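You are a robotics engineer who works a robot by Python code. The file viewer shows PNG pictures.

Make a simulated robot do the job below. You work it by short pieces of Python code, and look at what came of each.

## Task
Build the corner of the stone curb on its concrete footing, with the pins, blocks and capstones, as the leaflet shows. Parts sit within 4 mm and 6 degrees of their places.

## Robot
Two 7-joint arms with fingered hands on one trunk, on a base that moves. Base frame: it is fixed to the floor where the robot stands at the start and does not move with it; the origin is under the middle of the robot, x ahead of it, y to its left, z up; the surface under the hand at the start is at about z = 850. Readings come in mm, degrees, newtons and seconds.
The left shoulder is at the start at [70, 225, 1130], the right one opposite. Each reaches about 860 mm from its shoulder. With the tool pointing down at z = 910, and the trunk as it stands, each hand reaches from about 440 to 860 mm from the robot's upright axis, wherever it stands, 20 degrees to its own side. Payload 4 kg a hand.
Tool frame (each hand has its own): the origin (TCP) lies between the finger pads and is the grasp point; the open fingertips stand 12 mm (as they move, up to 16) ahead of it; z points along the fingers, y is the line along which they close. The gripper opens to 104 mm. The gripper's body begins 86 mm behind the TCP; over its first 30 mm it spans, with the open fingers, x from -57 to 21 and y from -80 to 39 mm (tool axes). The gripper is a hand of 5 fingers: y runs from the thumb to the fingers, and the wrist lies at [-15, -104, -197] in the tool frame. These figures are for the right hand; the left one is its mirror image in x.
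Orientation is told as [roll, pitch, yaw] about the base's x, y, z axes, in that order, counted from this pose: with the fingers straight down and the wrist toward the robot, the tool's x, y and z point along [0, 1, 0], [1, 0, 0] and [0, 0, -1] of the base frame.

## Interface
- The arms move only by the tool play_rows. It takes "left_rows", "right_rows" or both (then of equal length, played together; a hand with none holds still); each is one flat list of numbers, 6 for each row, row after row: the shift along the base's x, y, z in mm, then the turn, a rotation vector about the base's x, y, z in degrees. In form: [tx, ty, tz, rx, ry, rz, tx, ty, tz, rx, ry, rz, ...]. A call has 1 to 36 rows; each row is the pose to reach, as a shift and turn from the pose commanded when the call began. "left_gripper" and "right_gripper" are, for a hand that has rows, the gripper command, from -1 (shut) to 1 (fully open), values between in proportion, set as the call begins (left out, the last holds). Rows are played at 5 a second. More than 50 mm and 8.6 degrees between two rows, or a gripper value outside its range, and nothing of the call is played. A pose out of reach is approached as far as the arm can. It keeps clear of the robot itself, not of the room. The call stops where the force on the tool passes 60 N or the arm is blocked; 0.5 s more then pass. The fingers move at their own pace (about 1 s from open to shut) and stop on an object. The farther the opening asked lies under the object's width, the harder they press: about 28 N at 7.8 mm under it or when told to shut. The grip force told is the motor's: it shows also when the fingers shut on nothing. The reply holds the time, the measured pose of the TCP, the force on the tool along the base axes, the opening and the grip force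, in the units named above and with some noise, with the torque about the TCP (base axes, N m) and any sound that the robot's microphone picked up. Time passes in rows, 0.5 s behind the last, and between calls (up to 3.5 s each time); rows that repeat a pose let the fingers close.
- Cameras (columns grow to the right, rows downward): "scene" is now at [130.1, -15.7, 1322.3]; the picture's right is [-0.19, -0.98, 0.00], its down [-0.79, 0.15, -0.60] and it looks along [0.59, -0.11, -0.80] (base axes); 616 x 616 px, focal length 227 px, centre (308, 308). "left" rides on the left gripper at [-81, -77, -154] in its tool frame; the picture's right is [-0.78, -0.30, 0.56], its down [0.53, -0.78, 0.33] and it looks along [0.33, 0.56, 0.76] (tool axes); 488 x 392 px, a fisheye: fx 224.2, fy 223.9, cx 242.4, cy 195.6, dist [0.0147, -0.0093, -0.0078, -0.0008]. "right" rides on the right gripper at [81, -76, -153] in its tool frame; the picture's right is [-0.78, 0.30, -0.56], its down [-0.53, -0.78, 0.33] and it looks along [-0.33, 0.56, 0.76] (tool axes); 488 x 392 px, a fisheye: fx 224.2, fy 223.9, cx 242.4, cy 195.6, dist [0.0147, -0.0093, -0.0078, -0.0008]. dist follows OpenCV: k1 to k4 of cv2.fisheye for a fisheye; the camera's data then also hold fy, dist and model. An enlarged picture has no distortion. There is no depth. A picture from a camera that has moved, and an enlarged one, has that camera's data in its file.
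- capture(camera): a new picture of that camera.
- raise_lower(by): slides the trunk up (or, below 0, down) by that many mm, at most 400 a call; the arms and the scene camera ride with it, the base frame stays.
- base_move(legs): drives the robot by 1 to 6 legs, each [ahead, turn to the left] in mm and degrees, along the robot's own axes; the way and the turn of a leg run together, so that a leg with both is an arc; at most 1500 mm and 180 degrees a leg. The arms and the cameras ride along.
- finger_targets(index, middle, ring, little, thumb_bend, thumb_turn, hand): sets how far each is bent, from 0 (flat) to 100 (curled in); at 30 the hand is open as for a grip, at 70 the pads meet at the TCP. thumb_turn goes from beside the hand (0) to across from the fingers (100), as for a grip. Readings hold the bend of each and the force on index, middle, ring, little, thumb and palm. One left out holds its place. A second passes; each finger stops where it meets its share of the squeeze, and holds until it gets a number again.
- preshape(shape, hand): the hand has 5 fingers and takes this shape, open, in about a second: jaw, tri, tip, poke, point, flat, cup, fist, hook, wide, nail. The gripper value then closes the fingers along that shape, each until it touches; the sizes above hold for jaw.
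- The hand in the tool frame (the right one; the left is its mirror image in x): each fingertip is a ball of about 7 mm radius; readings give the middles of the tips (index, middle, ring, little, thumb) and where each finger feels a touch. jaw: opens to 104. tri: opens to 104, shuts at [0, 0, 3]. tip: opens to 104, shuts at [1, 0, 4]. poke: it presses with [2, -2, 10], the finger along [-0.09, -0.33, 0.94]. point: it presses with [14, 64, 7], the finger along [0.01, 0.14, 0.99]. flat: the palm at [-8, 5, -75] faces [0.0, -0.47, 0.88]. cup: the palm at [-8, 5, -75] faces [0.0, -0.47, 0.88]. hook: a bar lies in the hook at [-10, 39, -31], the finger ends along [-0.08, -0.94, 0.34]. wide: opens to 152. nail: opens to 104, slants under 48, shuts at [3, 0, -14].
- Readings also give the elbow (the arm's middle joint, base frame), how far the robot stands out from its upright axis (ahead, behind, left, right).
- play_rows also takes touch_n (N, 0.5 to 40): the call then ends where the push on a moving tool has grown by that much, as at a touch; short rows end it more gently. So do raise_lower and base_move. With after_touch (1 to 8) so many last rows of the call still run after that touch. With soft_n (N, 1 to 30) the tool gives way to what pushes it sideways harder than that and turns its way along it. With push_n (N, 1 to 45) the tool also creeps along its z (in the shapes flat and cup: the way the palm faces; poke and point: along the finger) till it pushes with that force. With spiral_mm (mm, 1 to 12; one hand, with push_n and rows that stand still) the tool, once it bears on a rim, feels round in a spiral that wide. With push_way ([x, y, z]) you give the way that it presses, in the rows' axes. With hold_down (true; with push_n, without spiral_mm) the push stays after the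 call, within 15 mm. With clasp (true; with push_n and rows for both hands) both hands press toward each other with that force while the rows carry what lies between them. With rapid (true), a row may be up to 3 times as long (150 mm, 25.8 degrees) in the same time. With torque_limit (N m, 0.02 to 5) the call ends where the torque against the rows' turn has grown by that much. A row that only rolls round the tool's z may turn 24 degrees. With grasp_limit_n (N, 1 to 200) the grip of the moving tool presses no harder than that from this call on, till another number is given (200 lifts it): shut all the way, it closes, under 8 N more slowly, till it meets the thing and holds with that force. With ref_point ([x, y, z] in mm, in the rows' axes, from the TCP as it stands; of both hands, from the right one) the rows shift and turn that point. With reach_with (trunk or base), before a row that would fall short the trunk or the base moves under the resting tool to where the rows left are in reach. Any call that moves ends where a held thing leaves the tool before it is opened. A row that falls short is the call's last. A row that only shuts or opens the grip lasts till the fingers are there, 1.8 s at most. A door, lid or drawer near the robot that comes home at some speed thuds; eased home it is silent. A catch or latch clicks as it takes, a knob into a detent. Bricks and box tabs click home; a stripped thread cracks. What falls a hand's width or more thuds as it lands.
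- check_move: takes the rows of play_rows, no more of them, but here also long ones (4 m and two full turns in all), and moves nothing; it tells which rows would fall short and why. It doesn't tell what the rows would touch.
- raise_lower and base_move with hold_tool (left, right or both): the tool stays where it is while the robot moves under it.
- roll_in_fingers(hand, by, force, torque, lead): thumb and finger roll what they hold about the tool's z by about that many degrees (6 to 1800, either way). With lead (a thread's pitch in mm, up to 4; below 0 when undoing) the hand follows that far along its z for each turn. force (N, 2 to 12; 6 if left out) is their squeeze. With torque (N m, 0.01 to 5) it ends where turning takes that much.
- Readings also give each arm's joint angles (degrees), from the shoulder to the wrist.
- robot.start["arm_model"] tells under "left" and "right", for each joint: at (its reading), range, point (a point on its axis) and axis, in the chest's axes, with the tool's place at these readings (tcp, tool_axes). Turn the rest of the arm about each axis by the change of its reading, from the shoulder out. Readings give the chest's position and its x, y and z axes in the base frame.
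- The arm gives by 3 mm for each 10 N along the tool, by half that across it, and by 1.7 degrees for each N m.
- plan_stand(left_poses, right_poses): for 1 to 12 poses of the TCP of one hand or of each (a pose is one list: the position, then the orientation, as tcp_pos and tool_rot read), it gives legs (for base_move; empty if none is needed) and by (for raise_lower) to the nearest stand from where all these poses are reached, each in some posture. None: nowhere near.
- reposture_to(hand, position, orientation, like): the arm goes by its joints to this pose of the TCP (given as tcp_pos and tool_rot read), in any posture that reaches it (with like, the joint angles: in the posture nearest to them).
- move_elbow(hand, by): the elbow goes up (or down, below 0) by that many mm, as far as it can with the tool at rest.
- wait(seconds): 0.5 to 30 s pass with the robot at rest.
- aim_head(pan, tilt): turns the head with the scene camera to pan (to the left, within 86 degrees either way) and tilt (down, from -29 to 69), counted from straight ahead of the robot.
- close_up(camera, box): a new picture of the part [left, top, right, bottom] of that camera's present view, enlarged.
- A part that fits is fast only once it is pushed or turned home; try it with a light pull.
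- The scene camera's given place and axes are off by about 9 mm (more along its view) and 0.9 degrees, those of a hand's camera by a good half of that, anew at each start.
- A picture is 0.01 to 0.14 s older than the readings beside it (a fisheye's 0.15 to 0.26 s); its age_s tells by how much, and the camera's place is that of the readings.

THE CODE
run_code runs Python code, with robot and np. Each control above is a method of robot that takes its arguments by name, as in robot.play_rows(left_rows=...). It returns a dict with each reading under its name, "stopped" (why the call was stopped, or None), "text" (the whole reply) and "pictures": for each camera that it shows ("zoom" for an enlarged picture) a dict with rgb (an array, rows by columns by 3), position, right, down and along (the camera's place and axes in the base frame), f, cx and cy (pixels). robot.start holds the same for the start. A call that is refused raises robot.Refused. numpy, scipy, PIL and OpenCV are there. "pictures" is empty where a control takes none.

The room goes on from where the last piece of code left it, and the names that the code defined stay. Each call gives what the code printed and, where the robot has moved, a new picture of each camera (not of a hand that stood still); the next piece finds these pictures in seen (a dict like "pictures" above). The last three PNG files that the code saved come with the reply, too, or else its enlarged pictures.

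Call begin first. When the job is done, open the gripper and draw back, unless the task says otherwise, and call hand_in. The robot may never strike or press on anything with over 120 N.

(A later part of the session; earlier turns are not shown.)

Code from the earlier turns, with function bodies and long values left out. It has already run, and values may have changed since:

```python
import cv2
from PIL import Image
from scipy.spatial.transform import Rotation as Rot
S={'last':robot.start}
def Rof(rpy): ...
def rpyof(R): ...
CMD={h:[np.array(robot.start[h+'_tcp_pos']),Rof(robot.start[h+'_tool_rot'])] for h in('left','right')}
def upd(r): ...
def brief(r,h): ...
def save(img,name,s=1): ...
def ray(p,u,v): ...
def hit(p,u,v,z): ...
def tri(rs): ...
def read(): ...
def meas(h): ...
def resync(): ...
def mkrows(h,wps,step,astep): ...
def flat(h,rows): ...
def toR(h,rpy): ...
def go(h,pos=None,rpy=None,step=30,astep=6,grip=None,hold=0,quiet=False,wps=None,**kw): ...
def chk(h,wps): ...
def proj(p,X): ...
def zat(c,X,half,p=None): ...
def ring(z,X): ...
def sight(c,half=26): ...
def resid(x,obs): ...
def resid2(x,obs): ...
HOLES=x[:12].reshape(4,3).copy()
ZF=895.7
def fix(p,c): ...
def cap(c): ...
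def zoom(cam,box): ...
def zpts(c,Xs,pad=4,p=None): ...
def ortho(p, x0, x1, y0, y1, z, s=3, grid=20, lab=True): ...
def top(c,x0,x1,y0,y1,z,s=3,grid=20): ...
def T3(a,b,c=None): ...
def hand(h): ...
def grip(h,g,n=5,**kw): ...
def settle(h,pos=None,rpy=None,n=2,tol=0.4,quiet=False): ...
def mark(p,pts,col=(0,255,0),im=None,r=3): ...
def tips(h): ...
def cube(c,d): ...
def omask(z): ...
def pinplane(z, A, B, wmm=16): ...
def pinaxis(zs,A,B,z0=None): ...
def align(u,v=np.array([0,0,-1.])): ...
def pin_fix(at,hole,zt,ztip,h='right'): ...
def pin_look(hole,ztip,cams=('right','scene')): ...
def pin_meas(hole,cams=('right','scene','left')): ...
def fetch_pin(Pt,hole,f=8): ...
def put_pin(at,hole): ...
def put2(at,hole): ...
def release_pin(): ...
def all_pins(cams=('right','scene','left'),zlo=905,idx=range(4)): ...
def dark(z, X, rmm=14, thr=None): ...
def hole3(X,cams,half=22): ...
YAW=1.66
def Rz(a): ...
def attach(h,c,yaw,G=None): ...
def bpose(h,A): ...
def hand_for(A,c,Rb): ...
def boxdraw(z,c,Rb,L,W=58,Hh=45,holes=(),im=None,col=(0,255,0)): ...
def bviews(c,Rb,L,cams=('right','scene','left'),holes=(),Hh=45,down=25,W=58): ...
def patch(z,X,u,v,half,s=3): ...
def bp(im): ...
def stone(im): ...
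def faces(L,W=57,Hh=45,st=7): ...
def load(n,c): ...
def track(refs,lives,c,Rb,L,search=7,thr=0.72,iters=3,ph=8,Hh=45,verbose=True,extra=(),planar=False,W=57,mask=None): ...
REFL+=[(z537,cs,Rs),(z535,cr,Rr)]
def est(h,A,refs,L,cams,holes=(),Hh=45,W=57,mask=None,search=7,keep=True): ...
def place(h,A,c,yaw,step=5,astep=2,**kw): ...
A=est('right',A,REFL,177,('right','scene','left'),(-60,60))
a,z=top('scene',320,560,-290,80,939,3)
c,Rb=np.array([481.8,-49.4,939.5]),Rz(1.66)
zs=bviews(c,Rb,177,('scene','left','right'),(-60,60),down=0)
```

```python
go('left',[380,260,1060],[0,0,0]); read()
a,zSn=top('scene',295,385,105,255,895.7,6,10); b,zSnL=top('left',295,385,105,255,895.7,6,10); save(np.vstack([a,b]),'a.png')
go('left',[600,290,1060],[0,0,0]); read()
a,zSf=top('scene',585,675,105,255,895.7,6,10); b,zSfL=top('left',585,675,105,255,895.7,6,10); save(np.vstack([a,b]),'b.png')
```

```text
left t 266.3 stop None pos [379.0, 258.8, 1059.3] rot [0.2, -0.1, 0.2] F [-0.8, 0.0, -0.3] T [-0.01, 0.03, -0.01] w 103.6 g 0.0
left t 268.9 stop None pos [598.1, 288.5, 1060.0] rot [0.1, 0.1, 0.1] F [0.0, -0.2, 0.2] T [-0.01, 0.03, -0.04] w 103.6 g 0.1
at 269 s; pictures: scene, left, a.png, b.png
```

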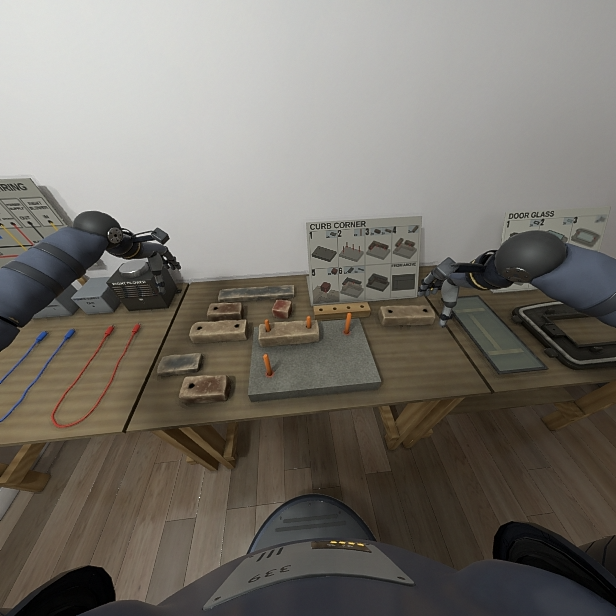

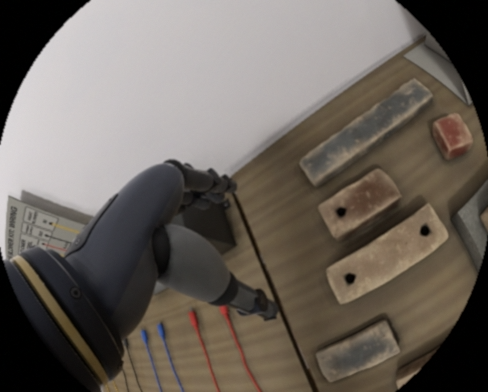

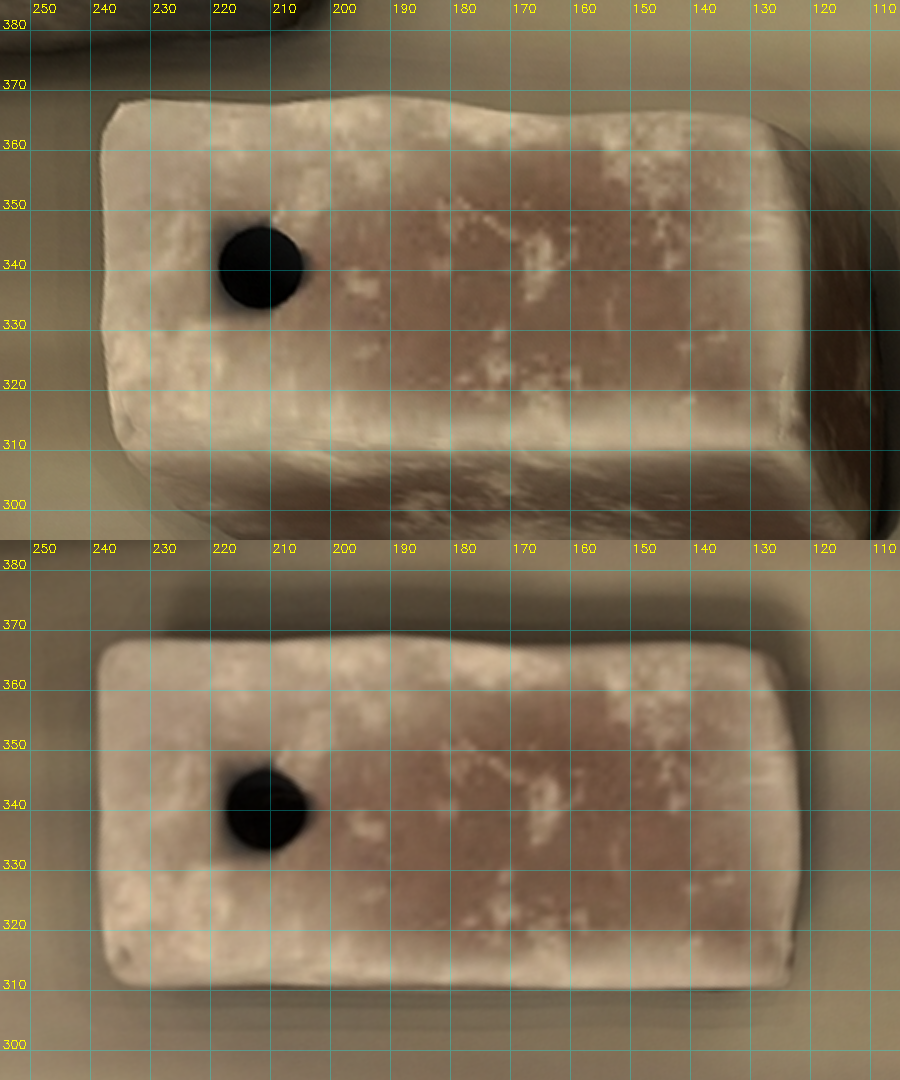

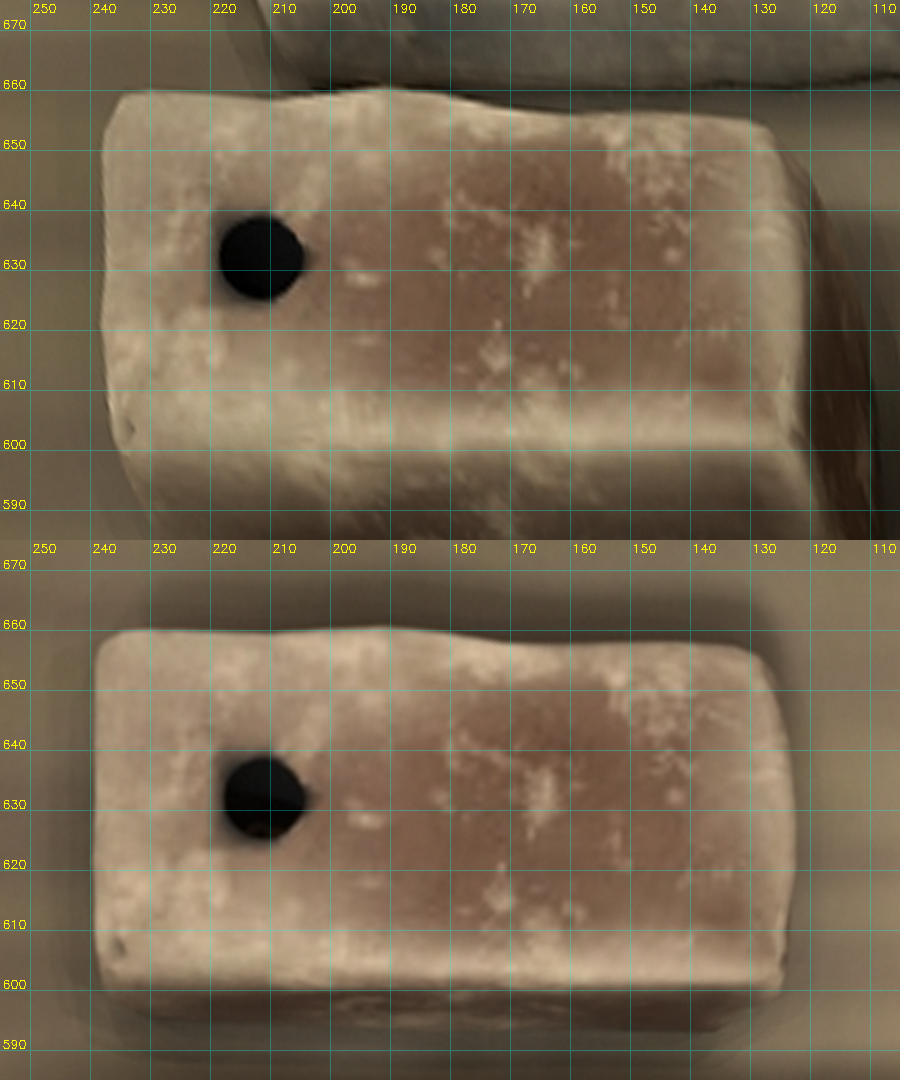

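```python
def gcmd(w): return float(np.clip(2*w/104-1,-1,1))
def two(h,c,d=70,name='a.png'):
    z1=zpts(h,cube(c,d)); z2=zpts('scene',cube(c,d+10)); save(np.hstack([cv2.resize(z['rgb'],(616,616)) for z in (z1,z2)]),name); return z1,z2
cSn=np.array([340.0,181.5,895.7]); RSn=Rz(-0.5); cSf=np.array([631.4,181.5,895.7]); RSf=Rz(-0.8)
REFS=[(zSn,cSn,RSn),(zSnL,cSn+[0,-0.5,0],RSn),(zSf,cSf,RSf),(zSfL,cSf,RSf)]
go('left',[338,181.5,1000],[0,0,-0.5],grip=gcmd(80)); go('left',[338,181.5,930],step=15); settle('left',n=1)
r=go('left',[338,181.5,877],step=8,touch_n=6)
grip('left',-1,n=8)
zl,zsx=two('left',cSn+[0,0,-15],55)
c1,R1=track(REFS,[zl],cSn,RSn,117,planar=True); c2,R2=track(REFS,[zsx],cSn,RSn,117,planar=True)
REFS+=[(zl,c1,R1)]
p,R=meas('left'); A=(R.T@(c1-p),R.T@R1)
```

```text
left t 271.8 stop None pos [336.0, 180.0, 999.1] rot [0.3, 0.0, -0.3] F [-0.1, 0.2, 0.8] T [0.01, -0.01, 0.0] w 79.8 g 0.1
left t 273.2 stop None pos [336.0, 181.4, 928.5] rot [0.3, 0.1, -0.3] F [-0.4, 0.3, 0.2] T [-0.01, 0.03, 0.01] w 79.8 g 0.0
left t 274.8 stop None pos [338.8, 179.9, 930.3] rot [-0.2, -0.3, -0.3] F [-0.5, 0.9, 0.8] T [-0.02, -0.02, 0.01] w 79.8 g 0.1
left t 277.3 stop None pos [338.3, 180.2, 876.9] rot [-0.2, -0.3, -0.3] F [-0.5, 0.7, -0.2] T [-0.01, -0.01, 0.0] w 79.8 g 0.0
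left t 280.2 stop None pos [338.8, 181.7, 877.5] rot [-0.4, -0.1, -0.7] F [-0.9, 0.5, 1.2] T [-0.01, 0.06, -0.12] w 47.2 g 27.6
 w 47.2 g 27.6 ff [14.2, 8.3, 3.3, 1.8, 27.5, 0.0] tips [[-5.8, 35.2, 3.6], [10.4, 34.6, 4.3], [27.4, 35.0, -0.1], [42.9, 34.0, -11.8], [-0.9, -31.8, 3.1]]
  left_touch [[-6.8, 31.6, 4.6], [10.5, 30.0, 4.3], [27.7, 30.0, 0.1], [43.1, 30.3, -11.9], [-0.7, -28.1, 2.7]]
  track {'right': 0, 'left': 40, 'scene': 0} med res 0.06 c [341.58 183.05 895.7 ] rpy [0.  0.  0.7]
  track {'right': 0, 'left': 0, 'scene': 16} med res 0.05 c [339.36 181.58 895.7 ] rpy [0.   0.   0.64]
at 280 s; pictures: scene, left, a.png
```

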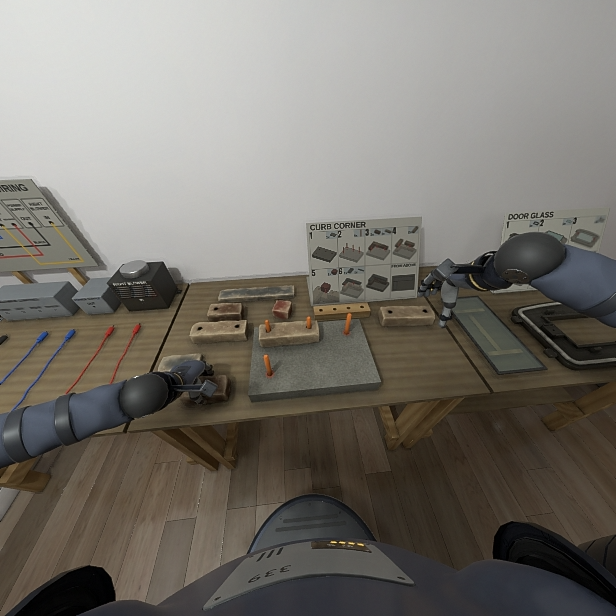

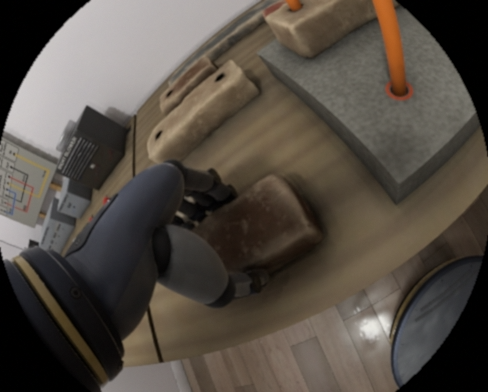

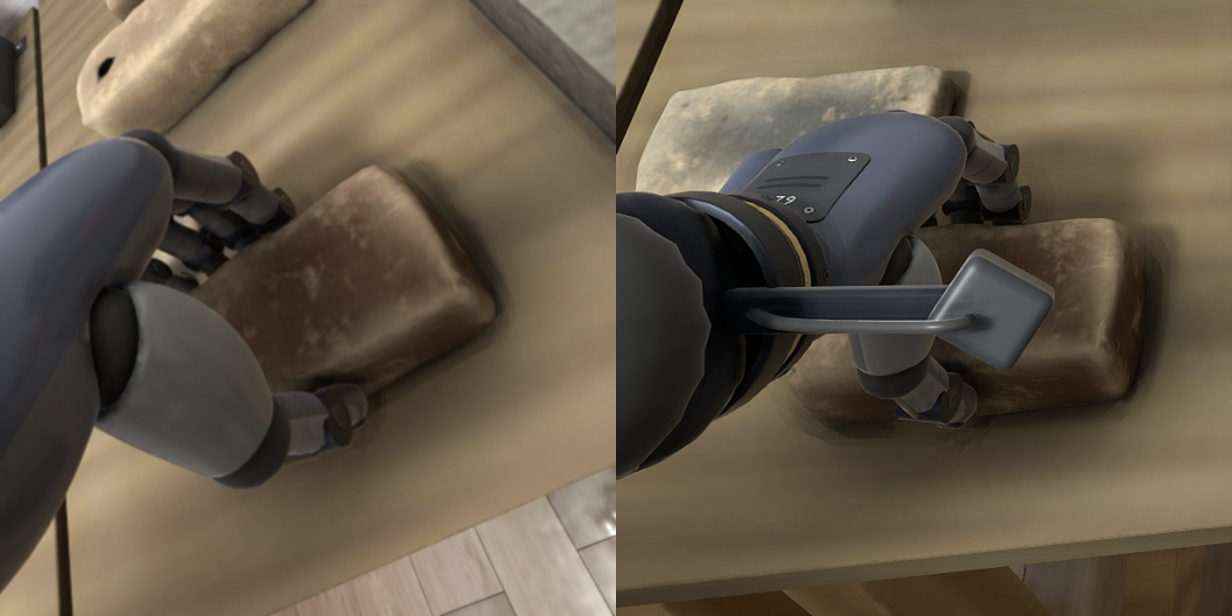

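```python
def uvec(a): return np.array([np.cos(np.radians(a)),np.sin(np.radians(a)),0])
cF=HOLES[3]+30*uvec(YAW); print(cF)
go('left',CMD['left'][0]+[0,0,25],step=5); hand('left')
go('left',[360,175,1032],step=20)
P,Q=hand_for(A,[cF[0],cF[1],1052],Rz(90+YAW))
r=chk('left',[([400,130,1034],[0,0,45]),(P,Q),(P+[0,0,-112],Q)])
```

```text
[390.35   7.91 895.7 ]
left t 281.6 stop None pos [340.2, 181.4, 901.8] rot [-0.4, -0.1, -0.6] F [0.4, 0.0, -7.7] T [0.0, 0.02, 0.01] w 46.5 g 28.1
 w 46.5 g 28.1 ff [13.7, 7.9, 3.0, 2.2, 26.9, 0.0] tips [[-5.8, 35.2, 3.6], [10.4, 34.6, 4.3], [28.6, 33.0, 0.0], [41.7, 34.1, -11.6], [-0.9, -33.3, 3.1]]
  left_touch [[-6.4, 30.6, 4.1], [10.5, 30.0, 4.2], [27.6, 29.7, 0.5], [41.8, 28.9, -12.6], [-1.1, -27.8, 2.5]]
left t 283.5 stop None pos [360.5, 175.5, 1031.9] rot [-0.4, -0.1, -0.6] F [-0.7, -0.1, -6.2] T [0.01, 0.0, -0.01] w 46.5 g 27.7
every row is in reach
left fingertips at the last pose, as now bent (base frame): [[398.0, 39.0, 918.0], [381.0, 40.0, 918.0], [365.0, 40.0, 922.0], [350.0, 38.0, 934.0], [392.0, -28.0, 919.0]]
at 283 s; pictures: scene, left
```

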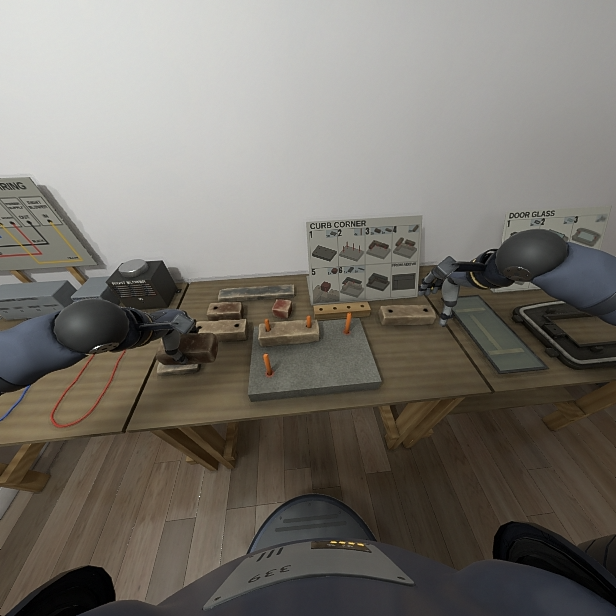

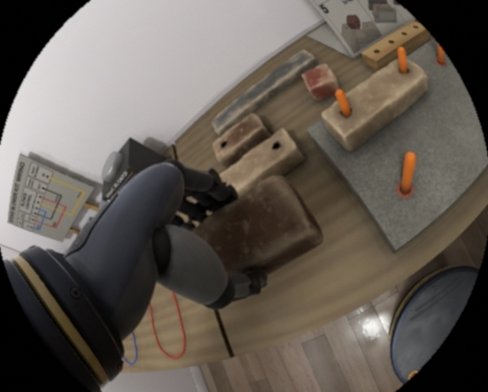

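```python
def pintop(i,z=981.0,cam='scene'):
    X=np.r_[HOLES[i][:2],z]; zz=zpts(cam,cube(X,14)); s=12; im=ortho(zz,X[0]-14,X[0]+14,X[1]-14,X[1]+14,z,s,2)
    return cv2.circle(im,(14*s,14*s),int(3.8*s),(0,255,0),1)
read()
at,sv=pinaxis([zpts(k,cube(np.r_[HOLES[3][:2],945],40)) for k in('scene','left')],np.r_[HOLES[3][:2],905],np.r_[HOLES[3][:2],972]); print(at(ZF)-HOLES[3],at(981),sv)
pim=np.hstack([pintop(i) for i in range(4)])
go('left',wps=[([400,130,1036],[0,0,45]),(P,Q)],step=20,astep=6)
go('right',[380,-340,1030],[0,0,0])
A=est('left',A,REFS,117,('left','scene','right'),(30,),Hh=44)
save(np.vstack([cv2.resize(pim,(900,225)),np.array(Image.open('a.png'))]),'a.png')
```

```text
n,w [(27, np.float64(11.5)), (27, np.float64(11.6))]
[2.11 0.05 0.  ] [363.3    7.16 981.  ] [1.2  0.76]
left t 287.7 stop None pos [391.9, 5.2, 1032.9] rot [-0.7, -0.3, 90.4] F [-0.4, -0.3, -7.2] T [0.05, 0.0, 0.01] w 45.9 g 27.9
right t 288.8 stop None pos [379.3, -338.2, 1029.2] rot [-0.1, 0.0, 0.1] F [0.2, -0.5, 0.0] T [-0.01, 0.0, -0.03] w 87.2 g 0.0
  track {'right': 0, 'left': 42, 'scene': 0} med res 0.06 c [ 392.98    7.64 1051.16] rpy [ 0.98  0.16 92.35]
  track {'right': 0, 'left': 0, 'scene': 27} med res 0.15 c [ 387.75    4.72 1055.92] rpy [ 1.22  0.28 92.72]
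  too few matches 0
  mean [ 390.36    6.75 1052.7 ] [ 0.66  0.08 92.22]
at 289 s; pictures: scene, right, left, b.png, c.png, a.png
```

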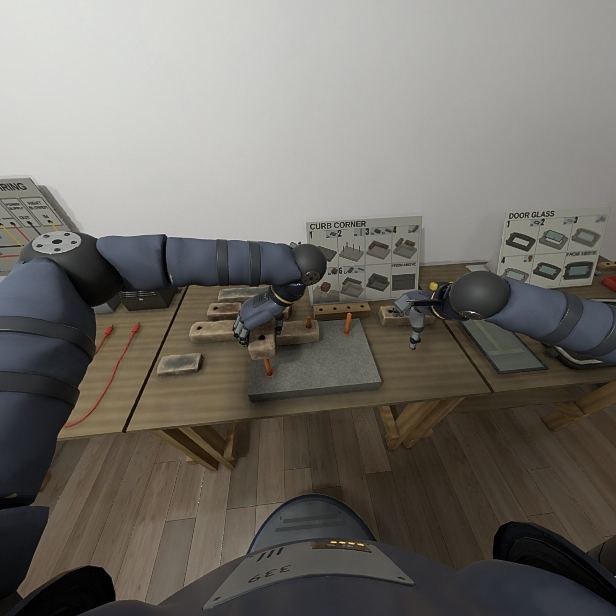

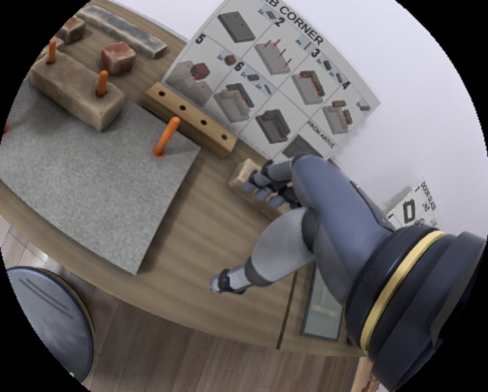

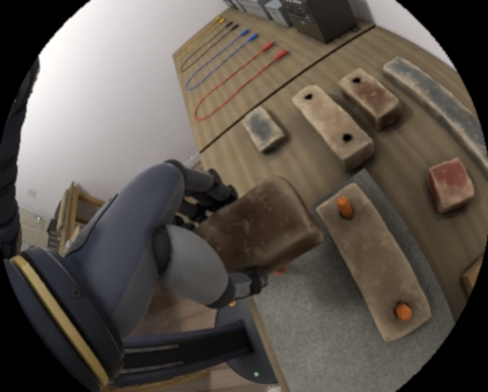

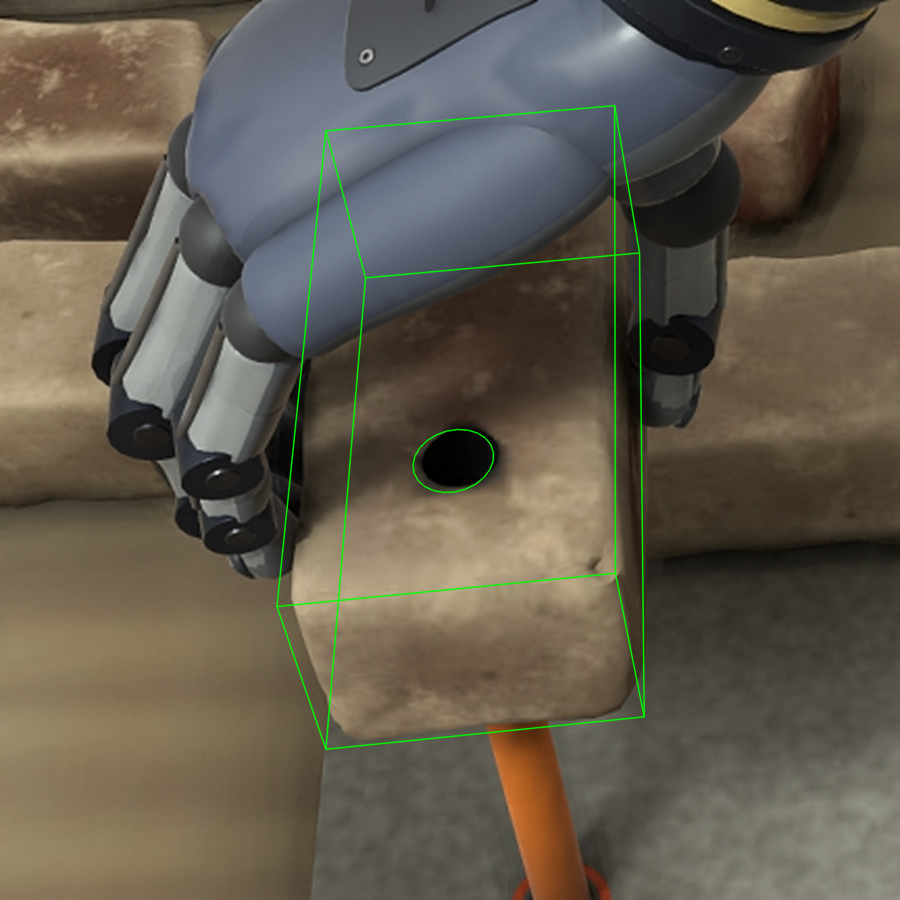

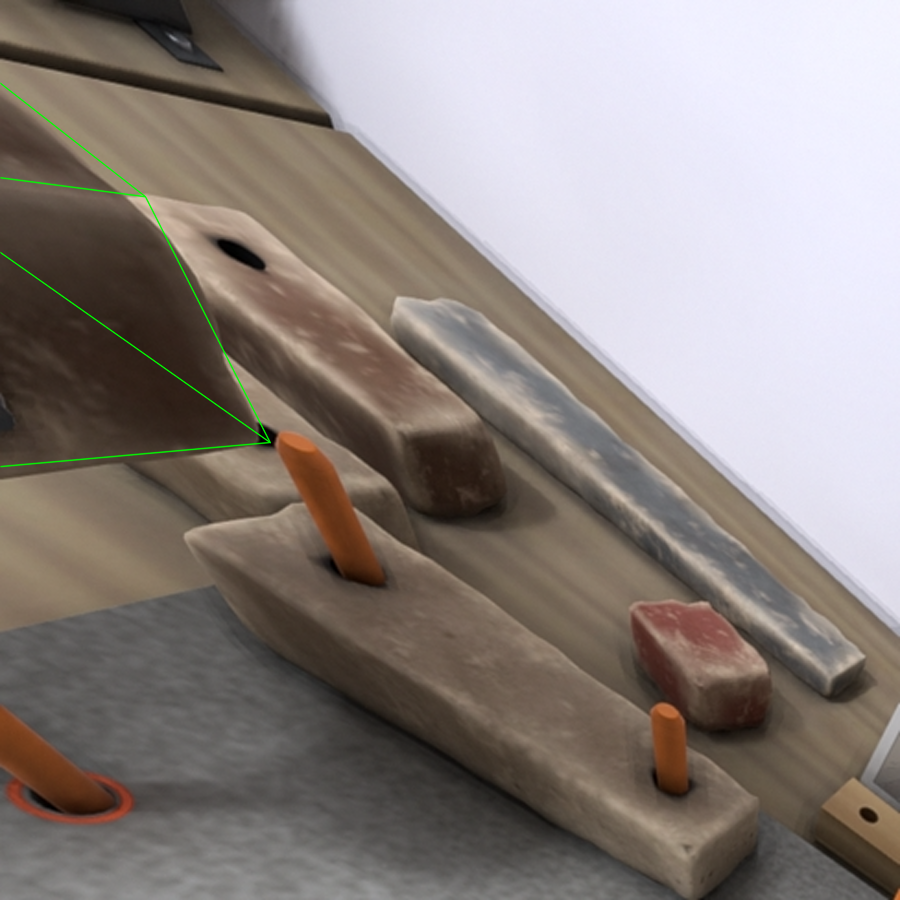

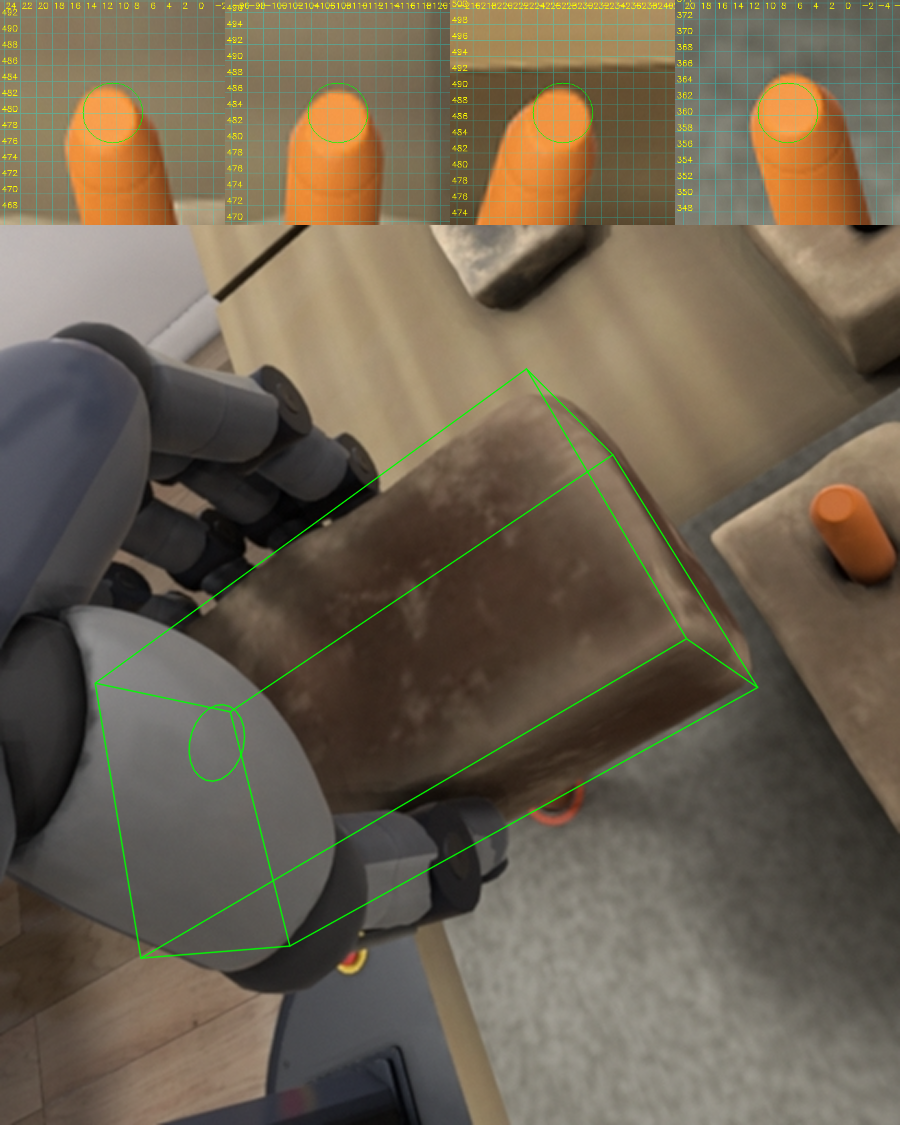

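```python
def est2(h,A,refs,L,others=('scene',),holes=(),Hh=44,W=57,mask=None,search=7):
    # full pose from the holding hand's camera; the other cameras add the place in the plane
    read(); c,Rb=bpose(h,A); cams=(h,)+tuple(others); zs=bviews(c,Rb,L,cams,holes,Hh)
    c0,R0_=track(refs,[zs[h]],c,Rb,L,Hh=Hh,W=W,mask=mask,search=search)
    E=[(c0,R0_)]+[track(refs,[zs[k]],c0,R0_,L,Hh=Hh,W=W,mask=mask,planar=True,search=search) for k in others]
    cm=np.mean([e[0] for e in E],0); Rm=Rot.from_matrix(np.array([e[1] for e in E])).mean().as_matrix()
    print('  mean',cm,Rot.from_matrix(Rm).as_euler('xyz',degrees=True))
    for n,k in zip('abc',cams): save(boxdraw(zs[k],cm,Rm,L,58,Hh,holes),n+'.png')
    p,R=meas(h); S['zs']=zs; S['E']=E
    return (R.T@(cm-p),R.T@Rm)
p,R=meas('left'); A=(R.T@(np.array([392.5,6.7,1051.2])-p),R.T@S['E'][0][1])
place('left',A,[391,7.9,1031],90+YAW,hold=1)
A=est2('left',A,REFS,117,holes=(30,))
```

```text
left t 290.6 stop None pos [392.1, 6.5, 1014.0] rot [-1.4, -0.4, 89.7] F [-0.4, 0.2, -6.9] T [-0.03, -0.01, 0.03] w 45.9 g 28.1
  track {'right': 0, 'left': 43, 'scene': 0} med res 0.05 c [ 392.27    7.69 1030.85] rpy [ 0.61  0.12 91.74]
  track {'right': 0, 'left': 0, 'scene': 25} med res 0.21 c [ 391.82    6.99 1030.85] rpy [ 0.61  0.12 92.01]
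  mean [ 392.05    7.34 1030.85] [ 0.61  0.12 91.87]
at 291 s; pictures: scene, left, a.png, b.png
```

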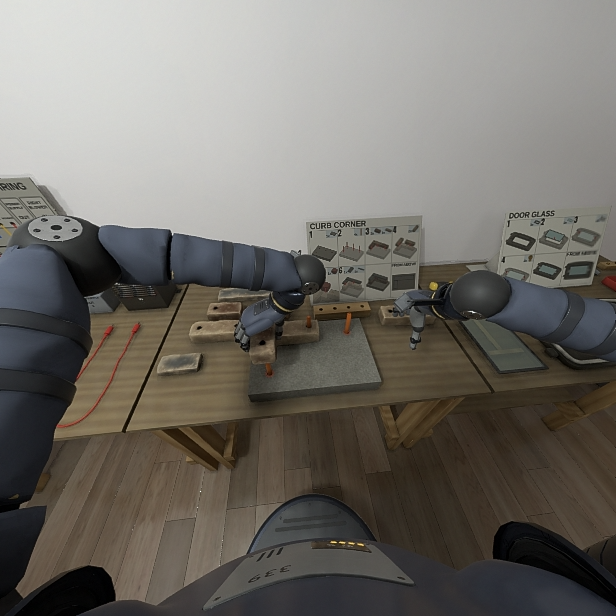

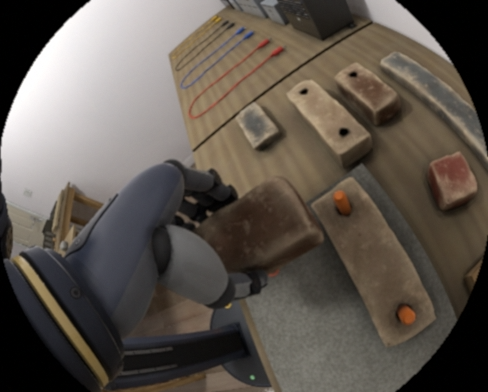

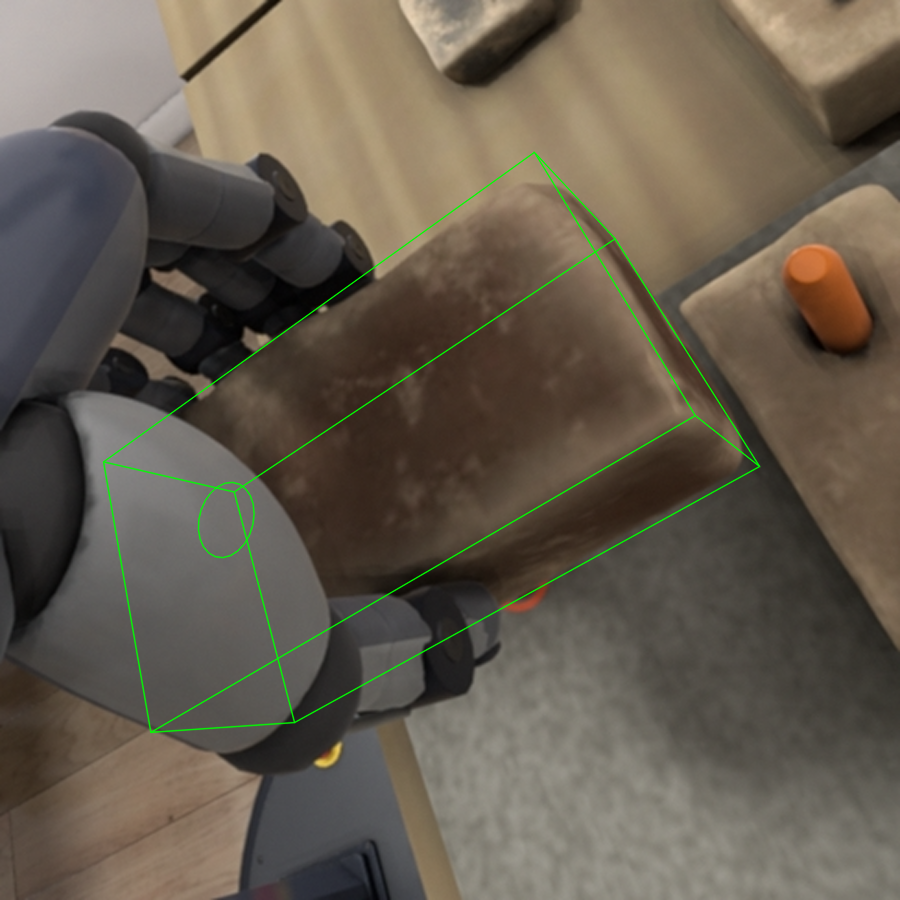

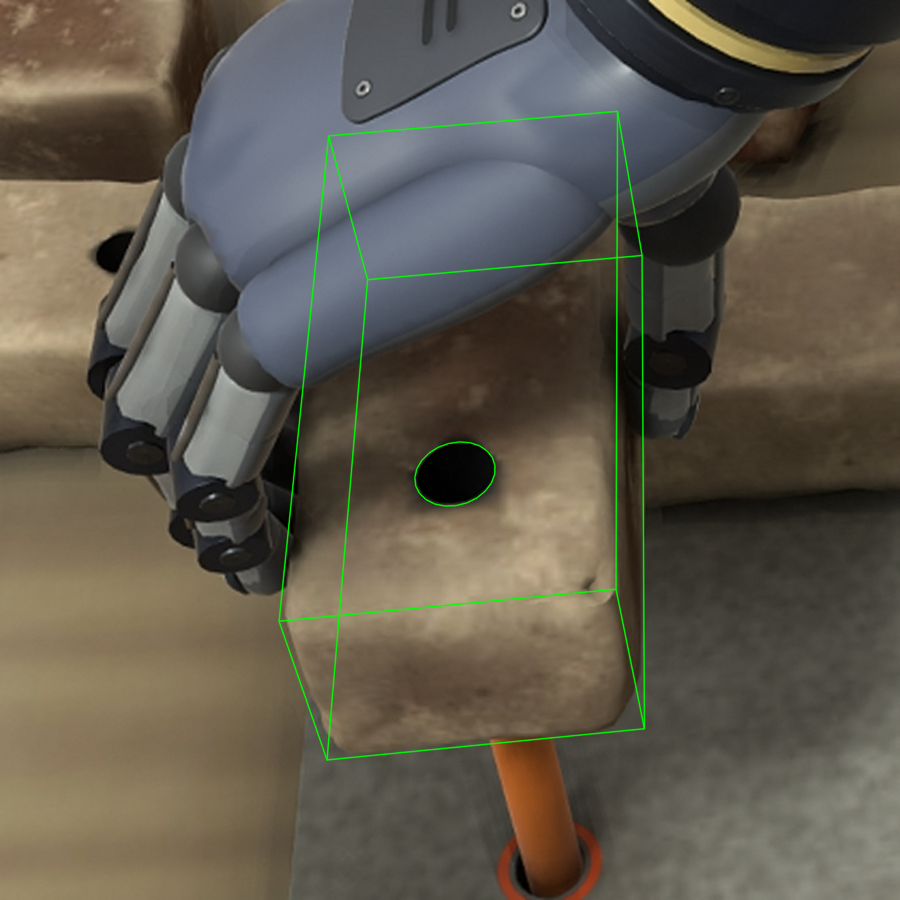

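```python
r=go('left',CMD['left'][0]+[-0.5,0.3,-22],step=2,touch_n=3.5)
if not r['stopped']:
    r=go('left',CMD['left'][0]+[-1.8,0,-20],step=3,touch_n=3.5)
A=est2('left',A,REFS,117,holes=(30,))
```

```text
left t 294.6 stop None pos [391.6, 6.3, 992.3] rot [-1.4, -0.4, 89.7] F [0.2, 0.6, -6.2] T [-0.02, -0.01, -0.02] w 45.8 g 27.7
left t 296.5 stop None pos [387.3, 5.5, 970.6] rot [-1.4, -0.4, 89.7] F [0.0, 0.3, -7.1] T [-0.01, 0.02, -0.01] w 45.9 g 28.0
  track {'right': 0, 'left': 43, 'scene': 0} med res 0.06 c [387.95   8.04 990.16] rpy [ 0.56 -0.   91.49]
  track {'right': 0, 'left': 0, 'scene': 16} med res 0.19 c [387.1    6.98 990.16] rpy [ 0.56 -0.   92.23]
  mean [387.53   7.51 990.16] [ 0.56 -0.   91.86]
at 297 s; pictures: scene, left, a.png, b.png
```

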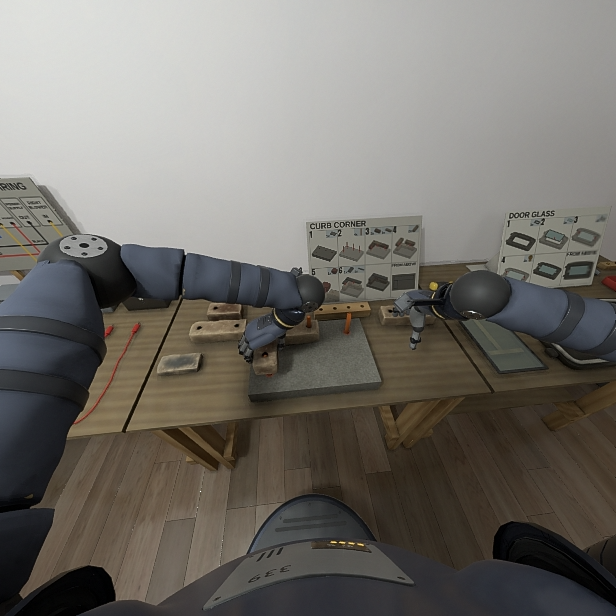

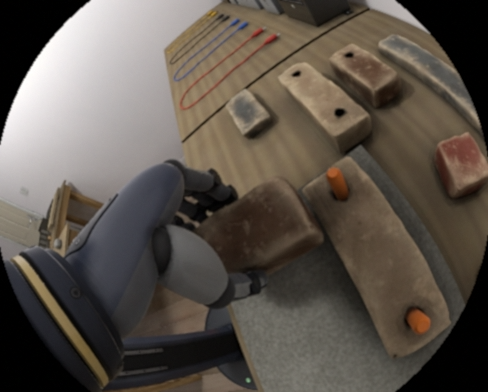

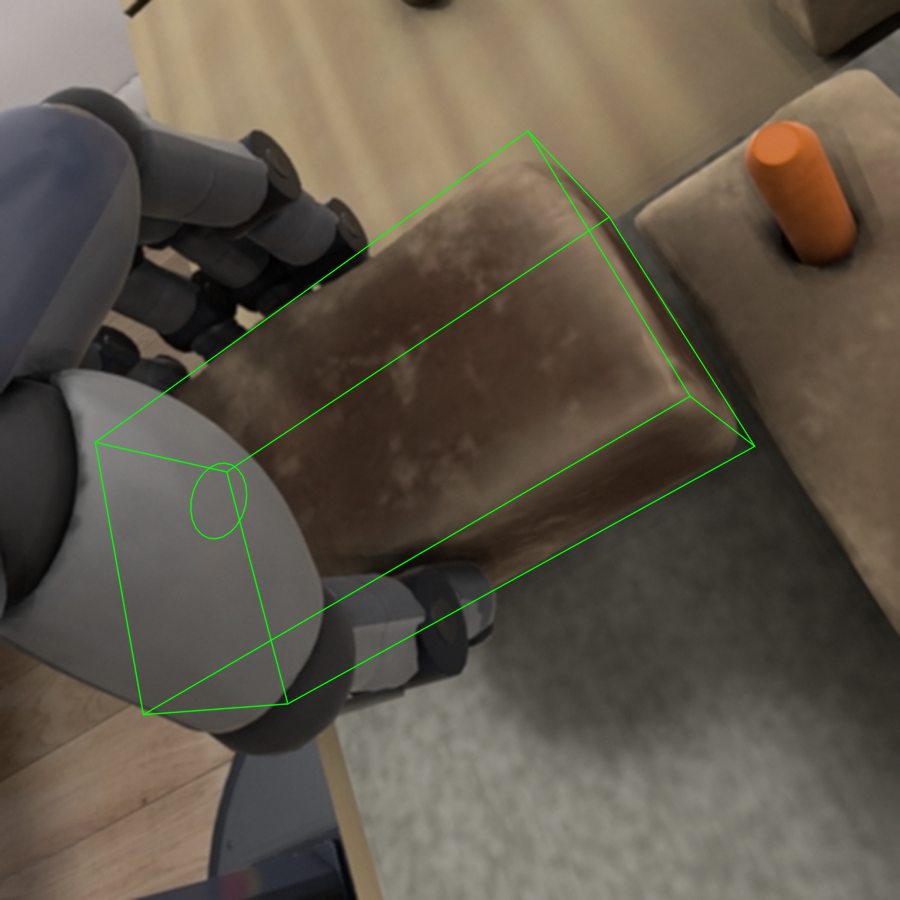

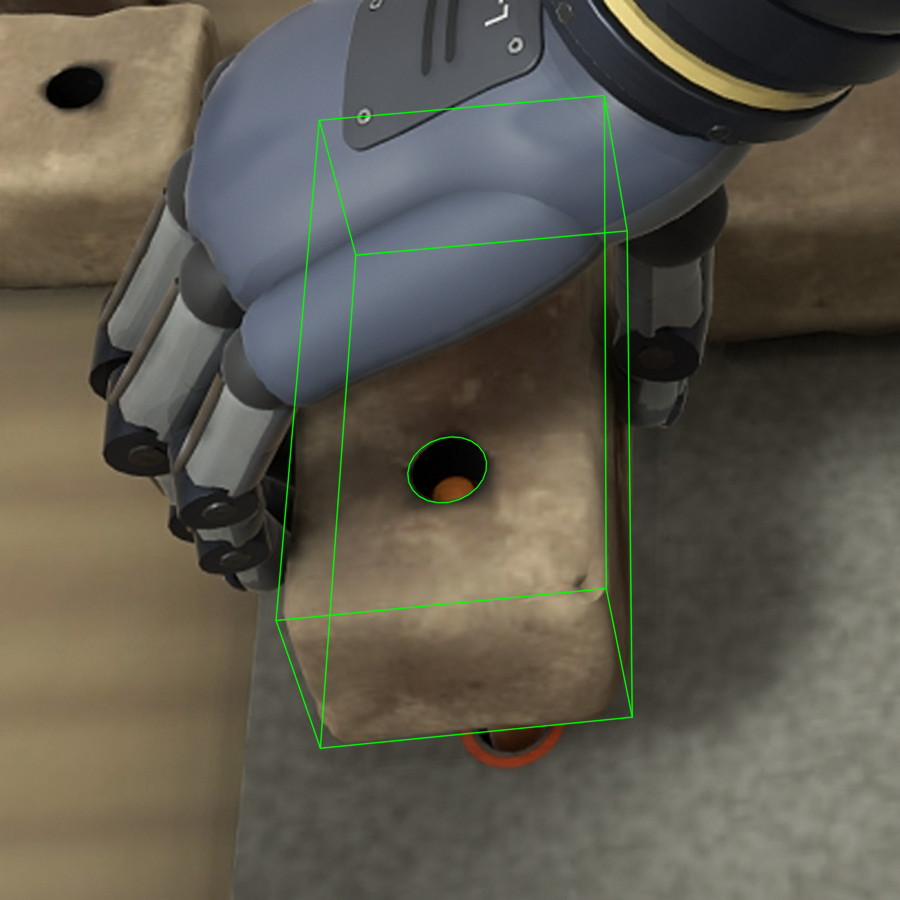

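```python
r=go('left',CMD['left'][0]+[2.0,0.3,-12],step=3,touch_n=4)
if not r['stopped']:
    r=go('left',CMD['left'][0]+[0.3,0,-42],step=3,touch_n=6)
A=est2('left',A,REFS,117,holes=(30,)); brief(S['last'],'left'); hand('left')
```

```text
left t 298.4 stop None pos [390.9, 6.5, 960.1] rot [-1.3, -0.4, 89.8] F [-1.3, 0.0, -6.0] T [0.03, 0.02, 0.03] w 45.9 g 27.9
  resync err 7.0 0.3
left t 302.1 stop stopped in row 15 (left hand): the force on the tool changed by as much as was asked; the commanded pose now lies on the row's line, as far along as the tool got pos [392.8, 7.0, 923.2] rot [-1.4, -0.3, 89.3] F [0.2, 0.0, -3.7] T [-0.07, 0.0, -0.03] w 45.9 g 27.8
  track {'right': 0, 'left': 44, 'scene': 0} med res 0.05 c [390.67   8.48 940.26] rpy [ 0.06  0.11 91.22]
  too few matches 2
  mean [390.67   8.48 940.26] [ 0.06  0.11 91.22]
left t 302.6 stop None pos [392.5, 7.0, 923.3] rot [-1.4, -0.3, 89.3] F [0.8, -0.4, -4.7] T [-0.04, -0.02, 0.01] w 45.9 g 27.4
 w 45.9 g 27.4 ff [14.0, 7.7, 2.9, 2.0, 26.8, 0.0] tips [[-5.3, 34.7, 3.9], [11.3, 34.3, 3.2], [26.5, 34.0, 0.6], [42.2, 33.0, -11.6], [-1.5, -32.5, 3.0]]
  left_touch [[-5.5, 29.9, 4.0], [10.4, 30.8, 3.2], [27.5, 29.0, 0.1], [42.1, 28.7, -12.4], [0.2, -29.1, 2.9]]
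at 303 s; pictures: scene, left, a.png, b.png
```

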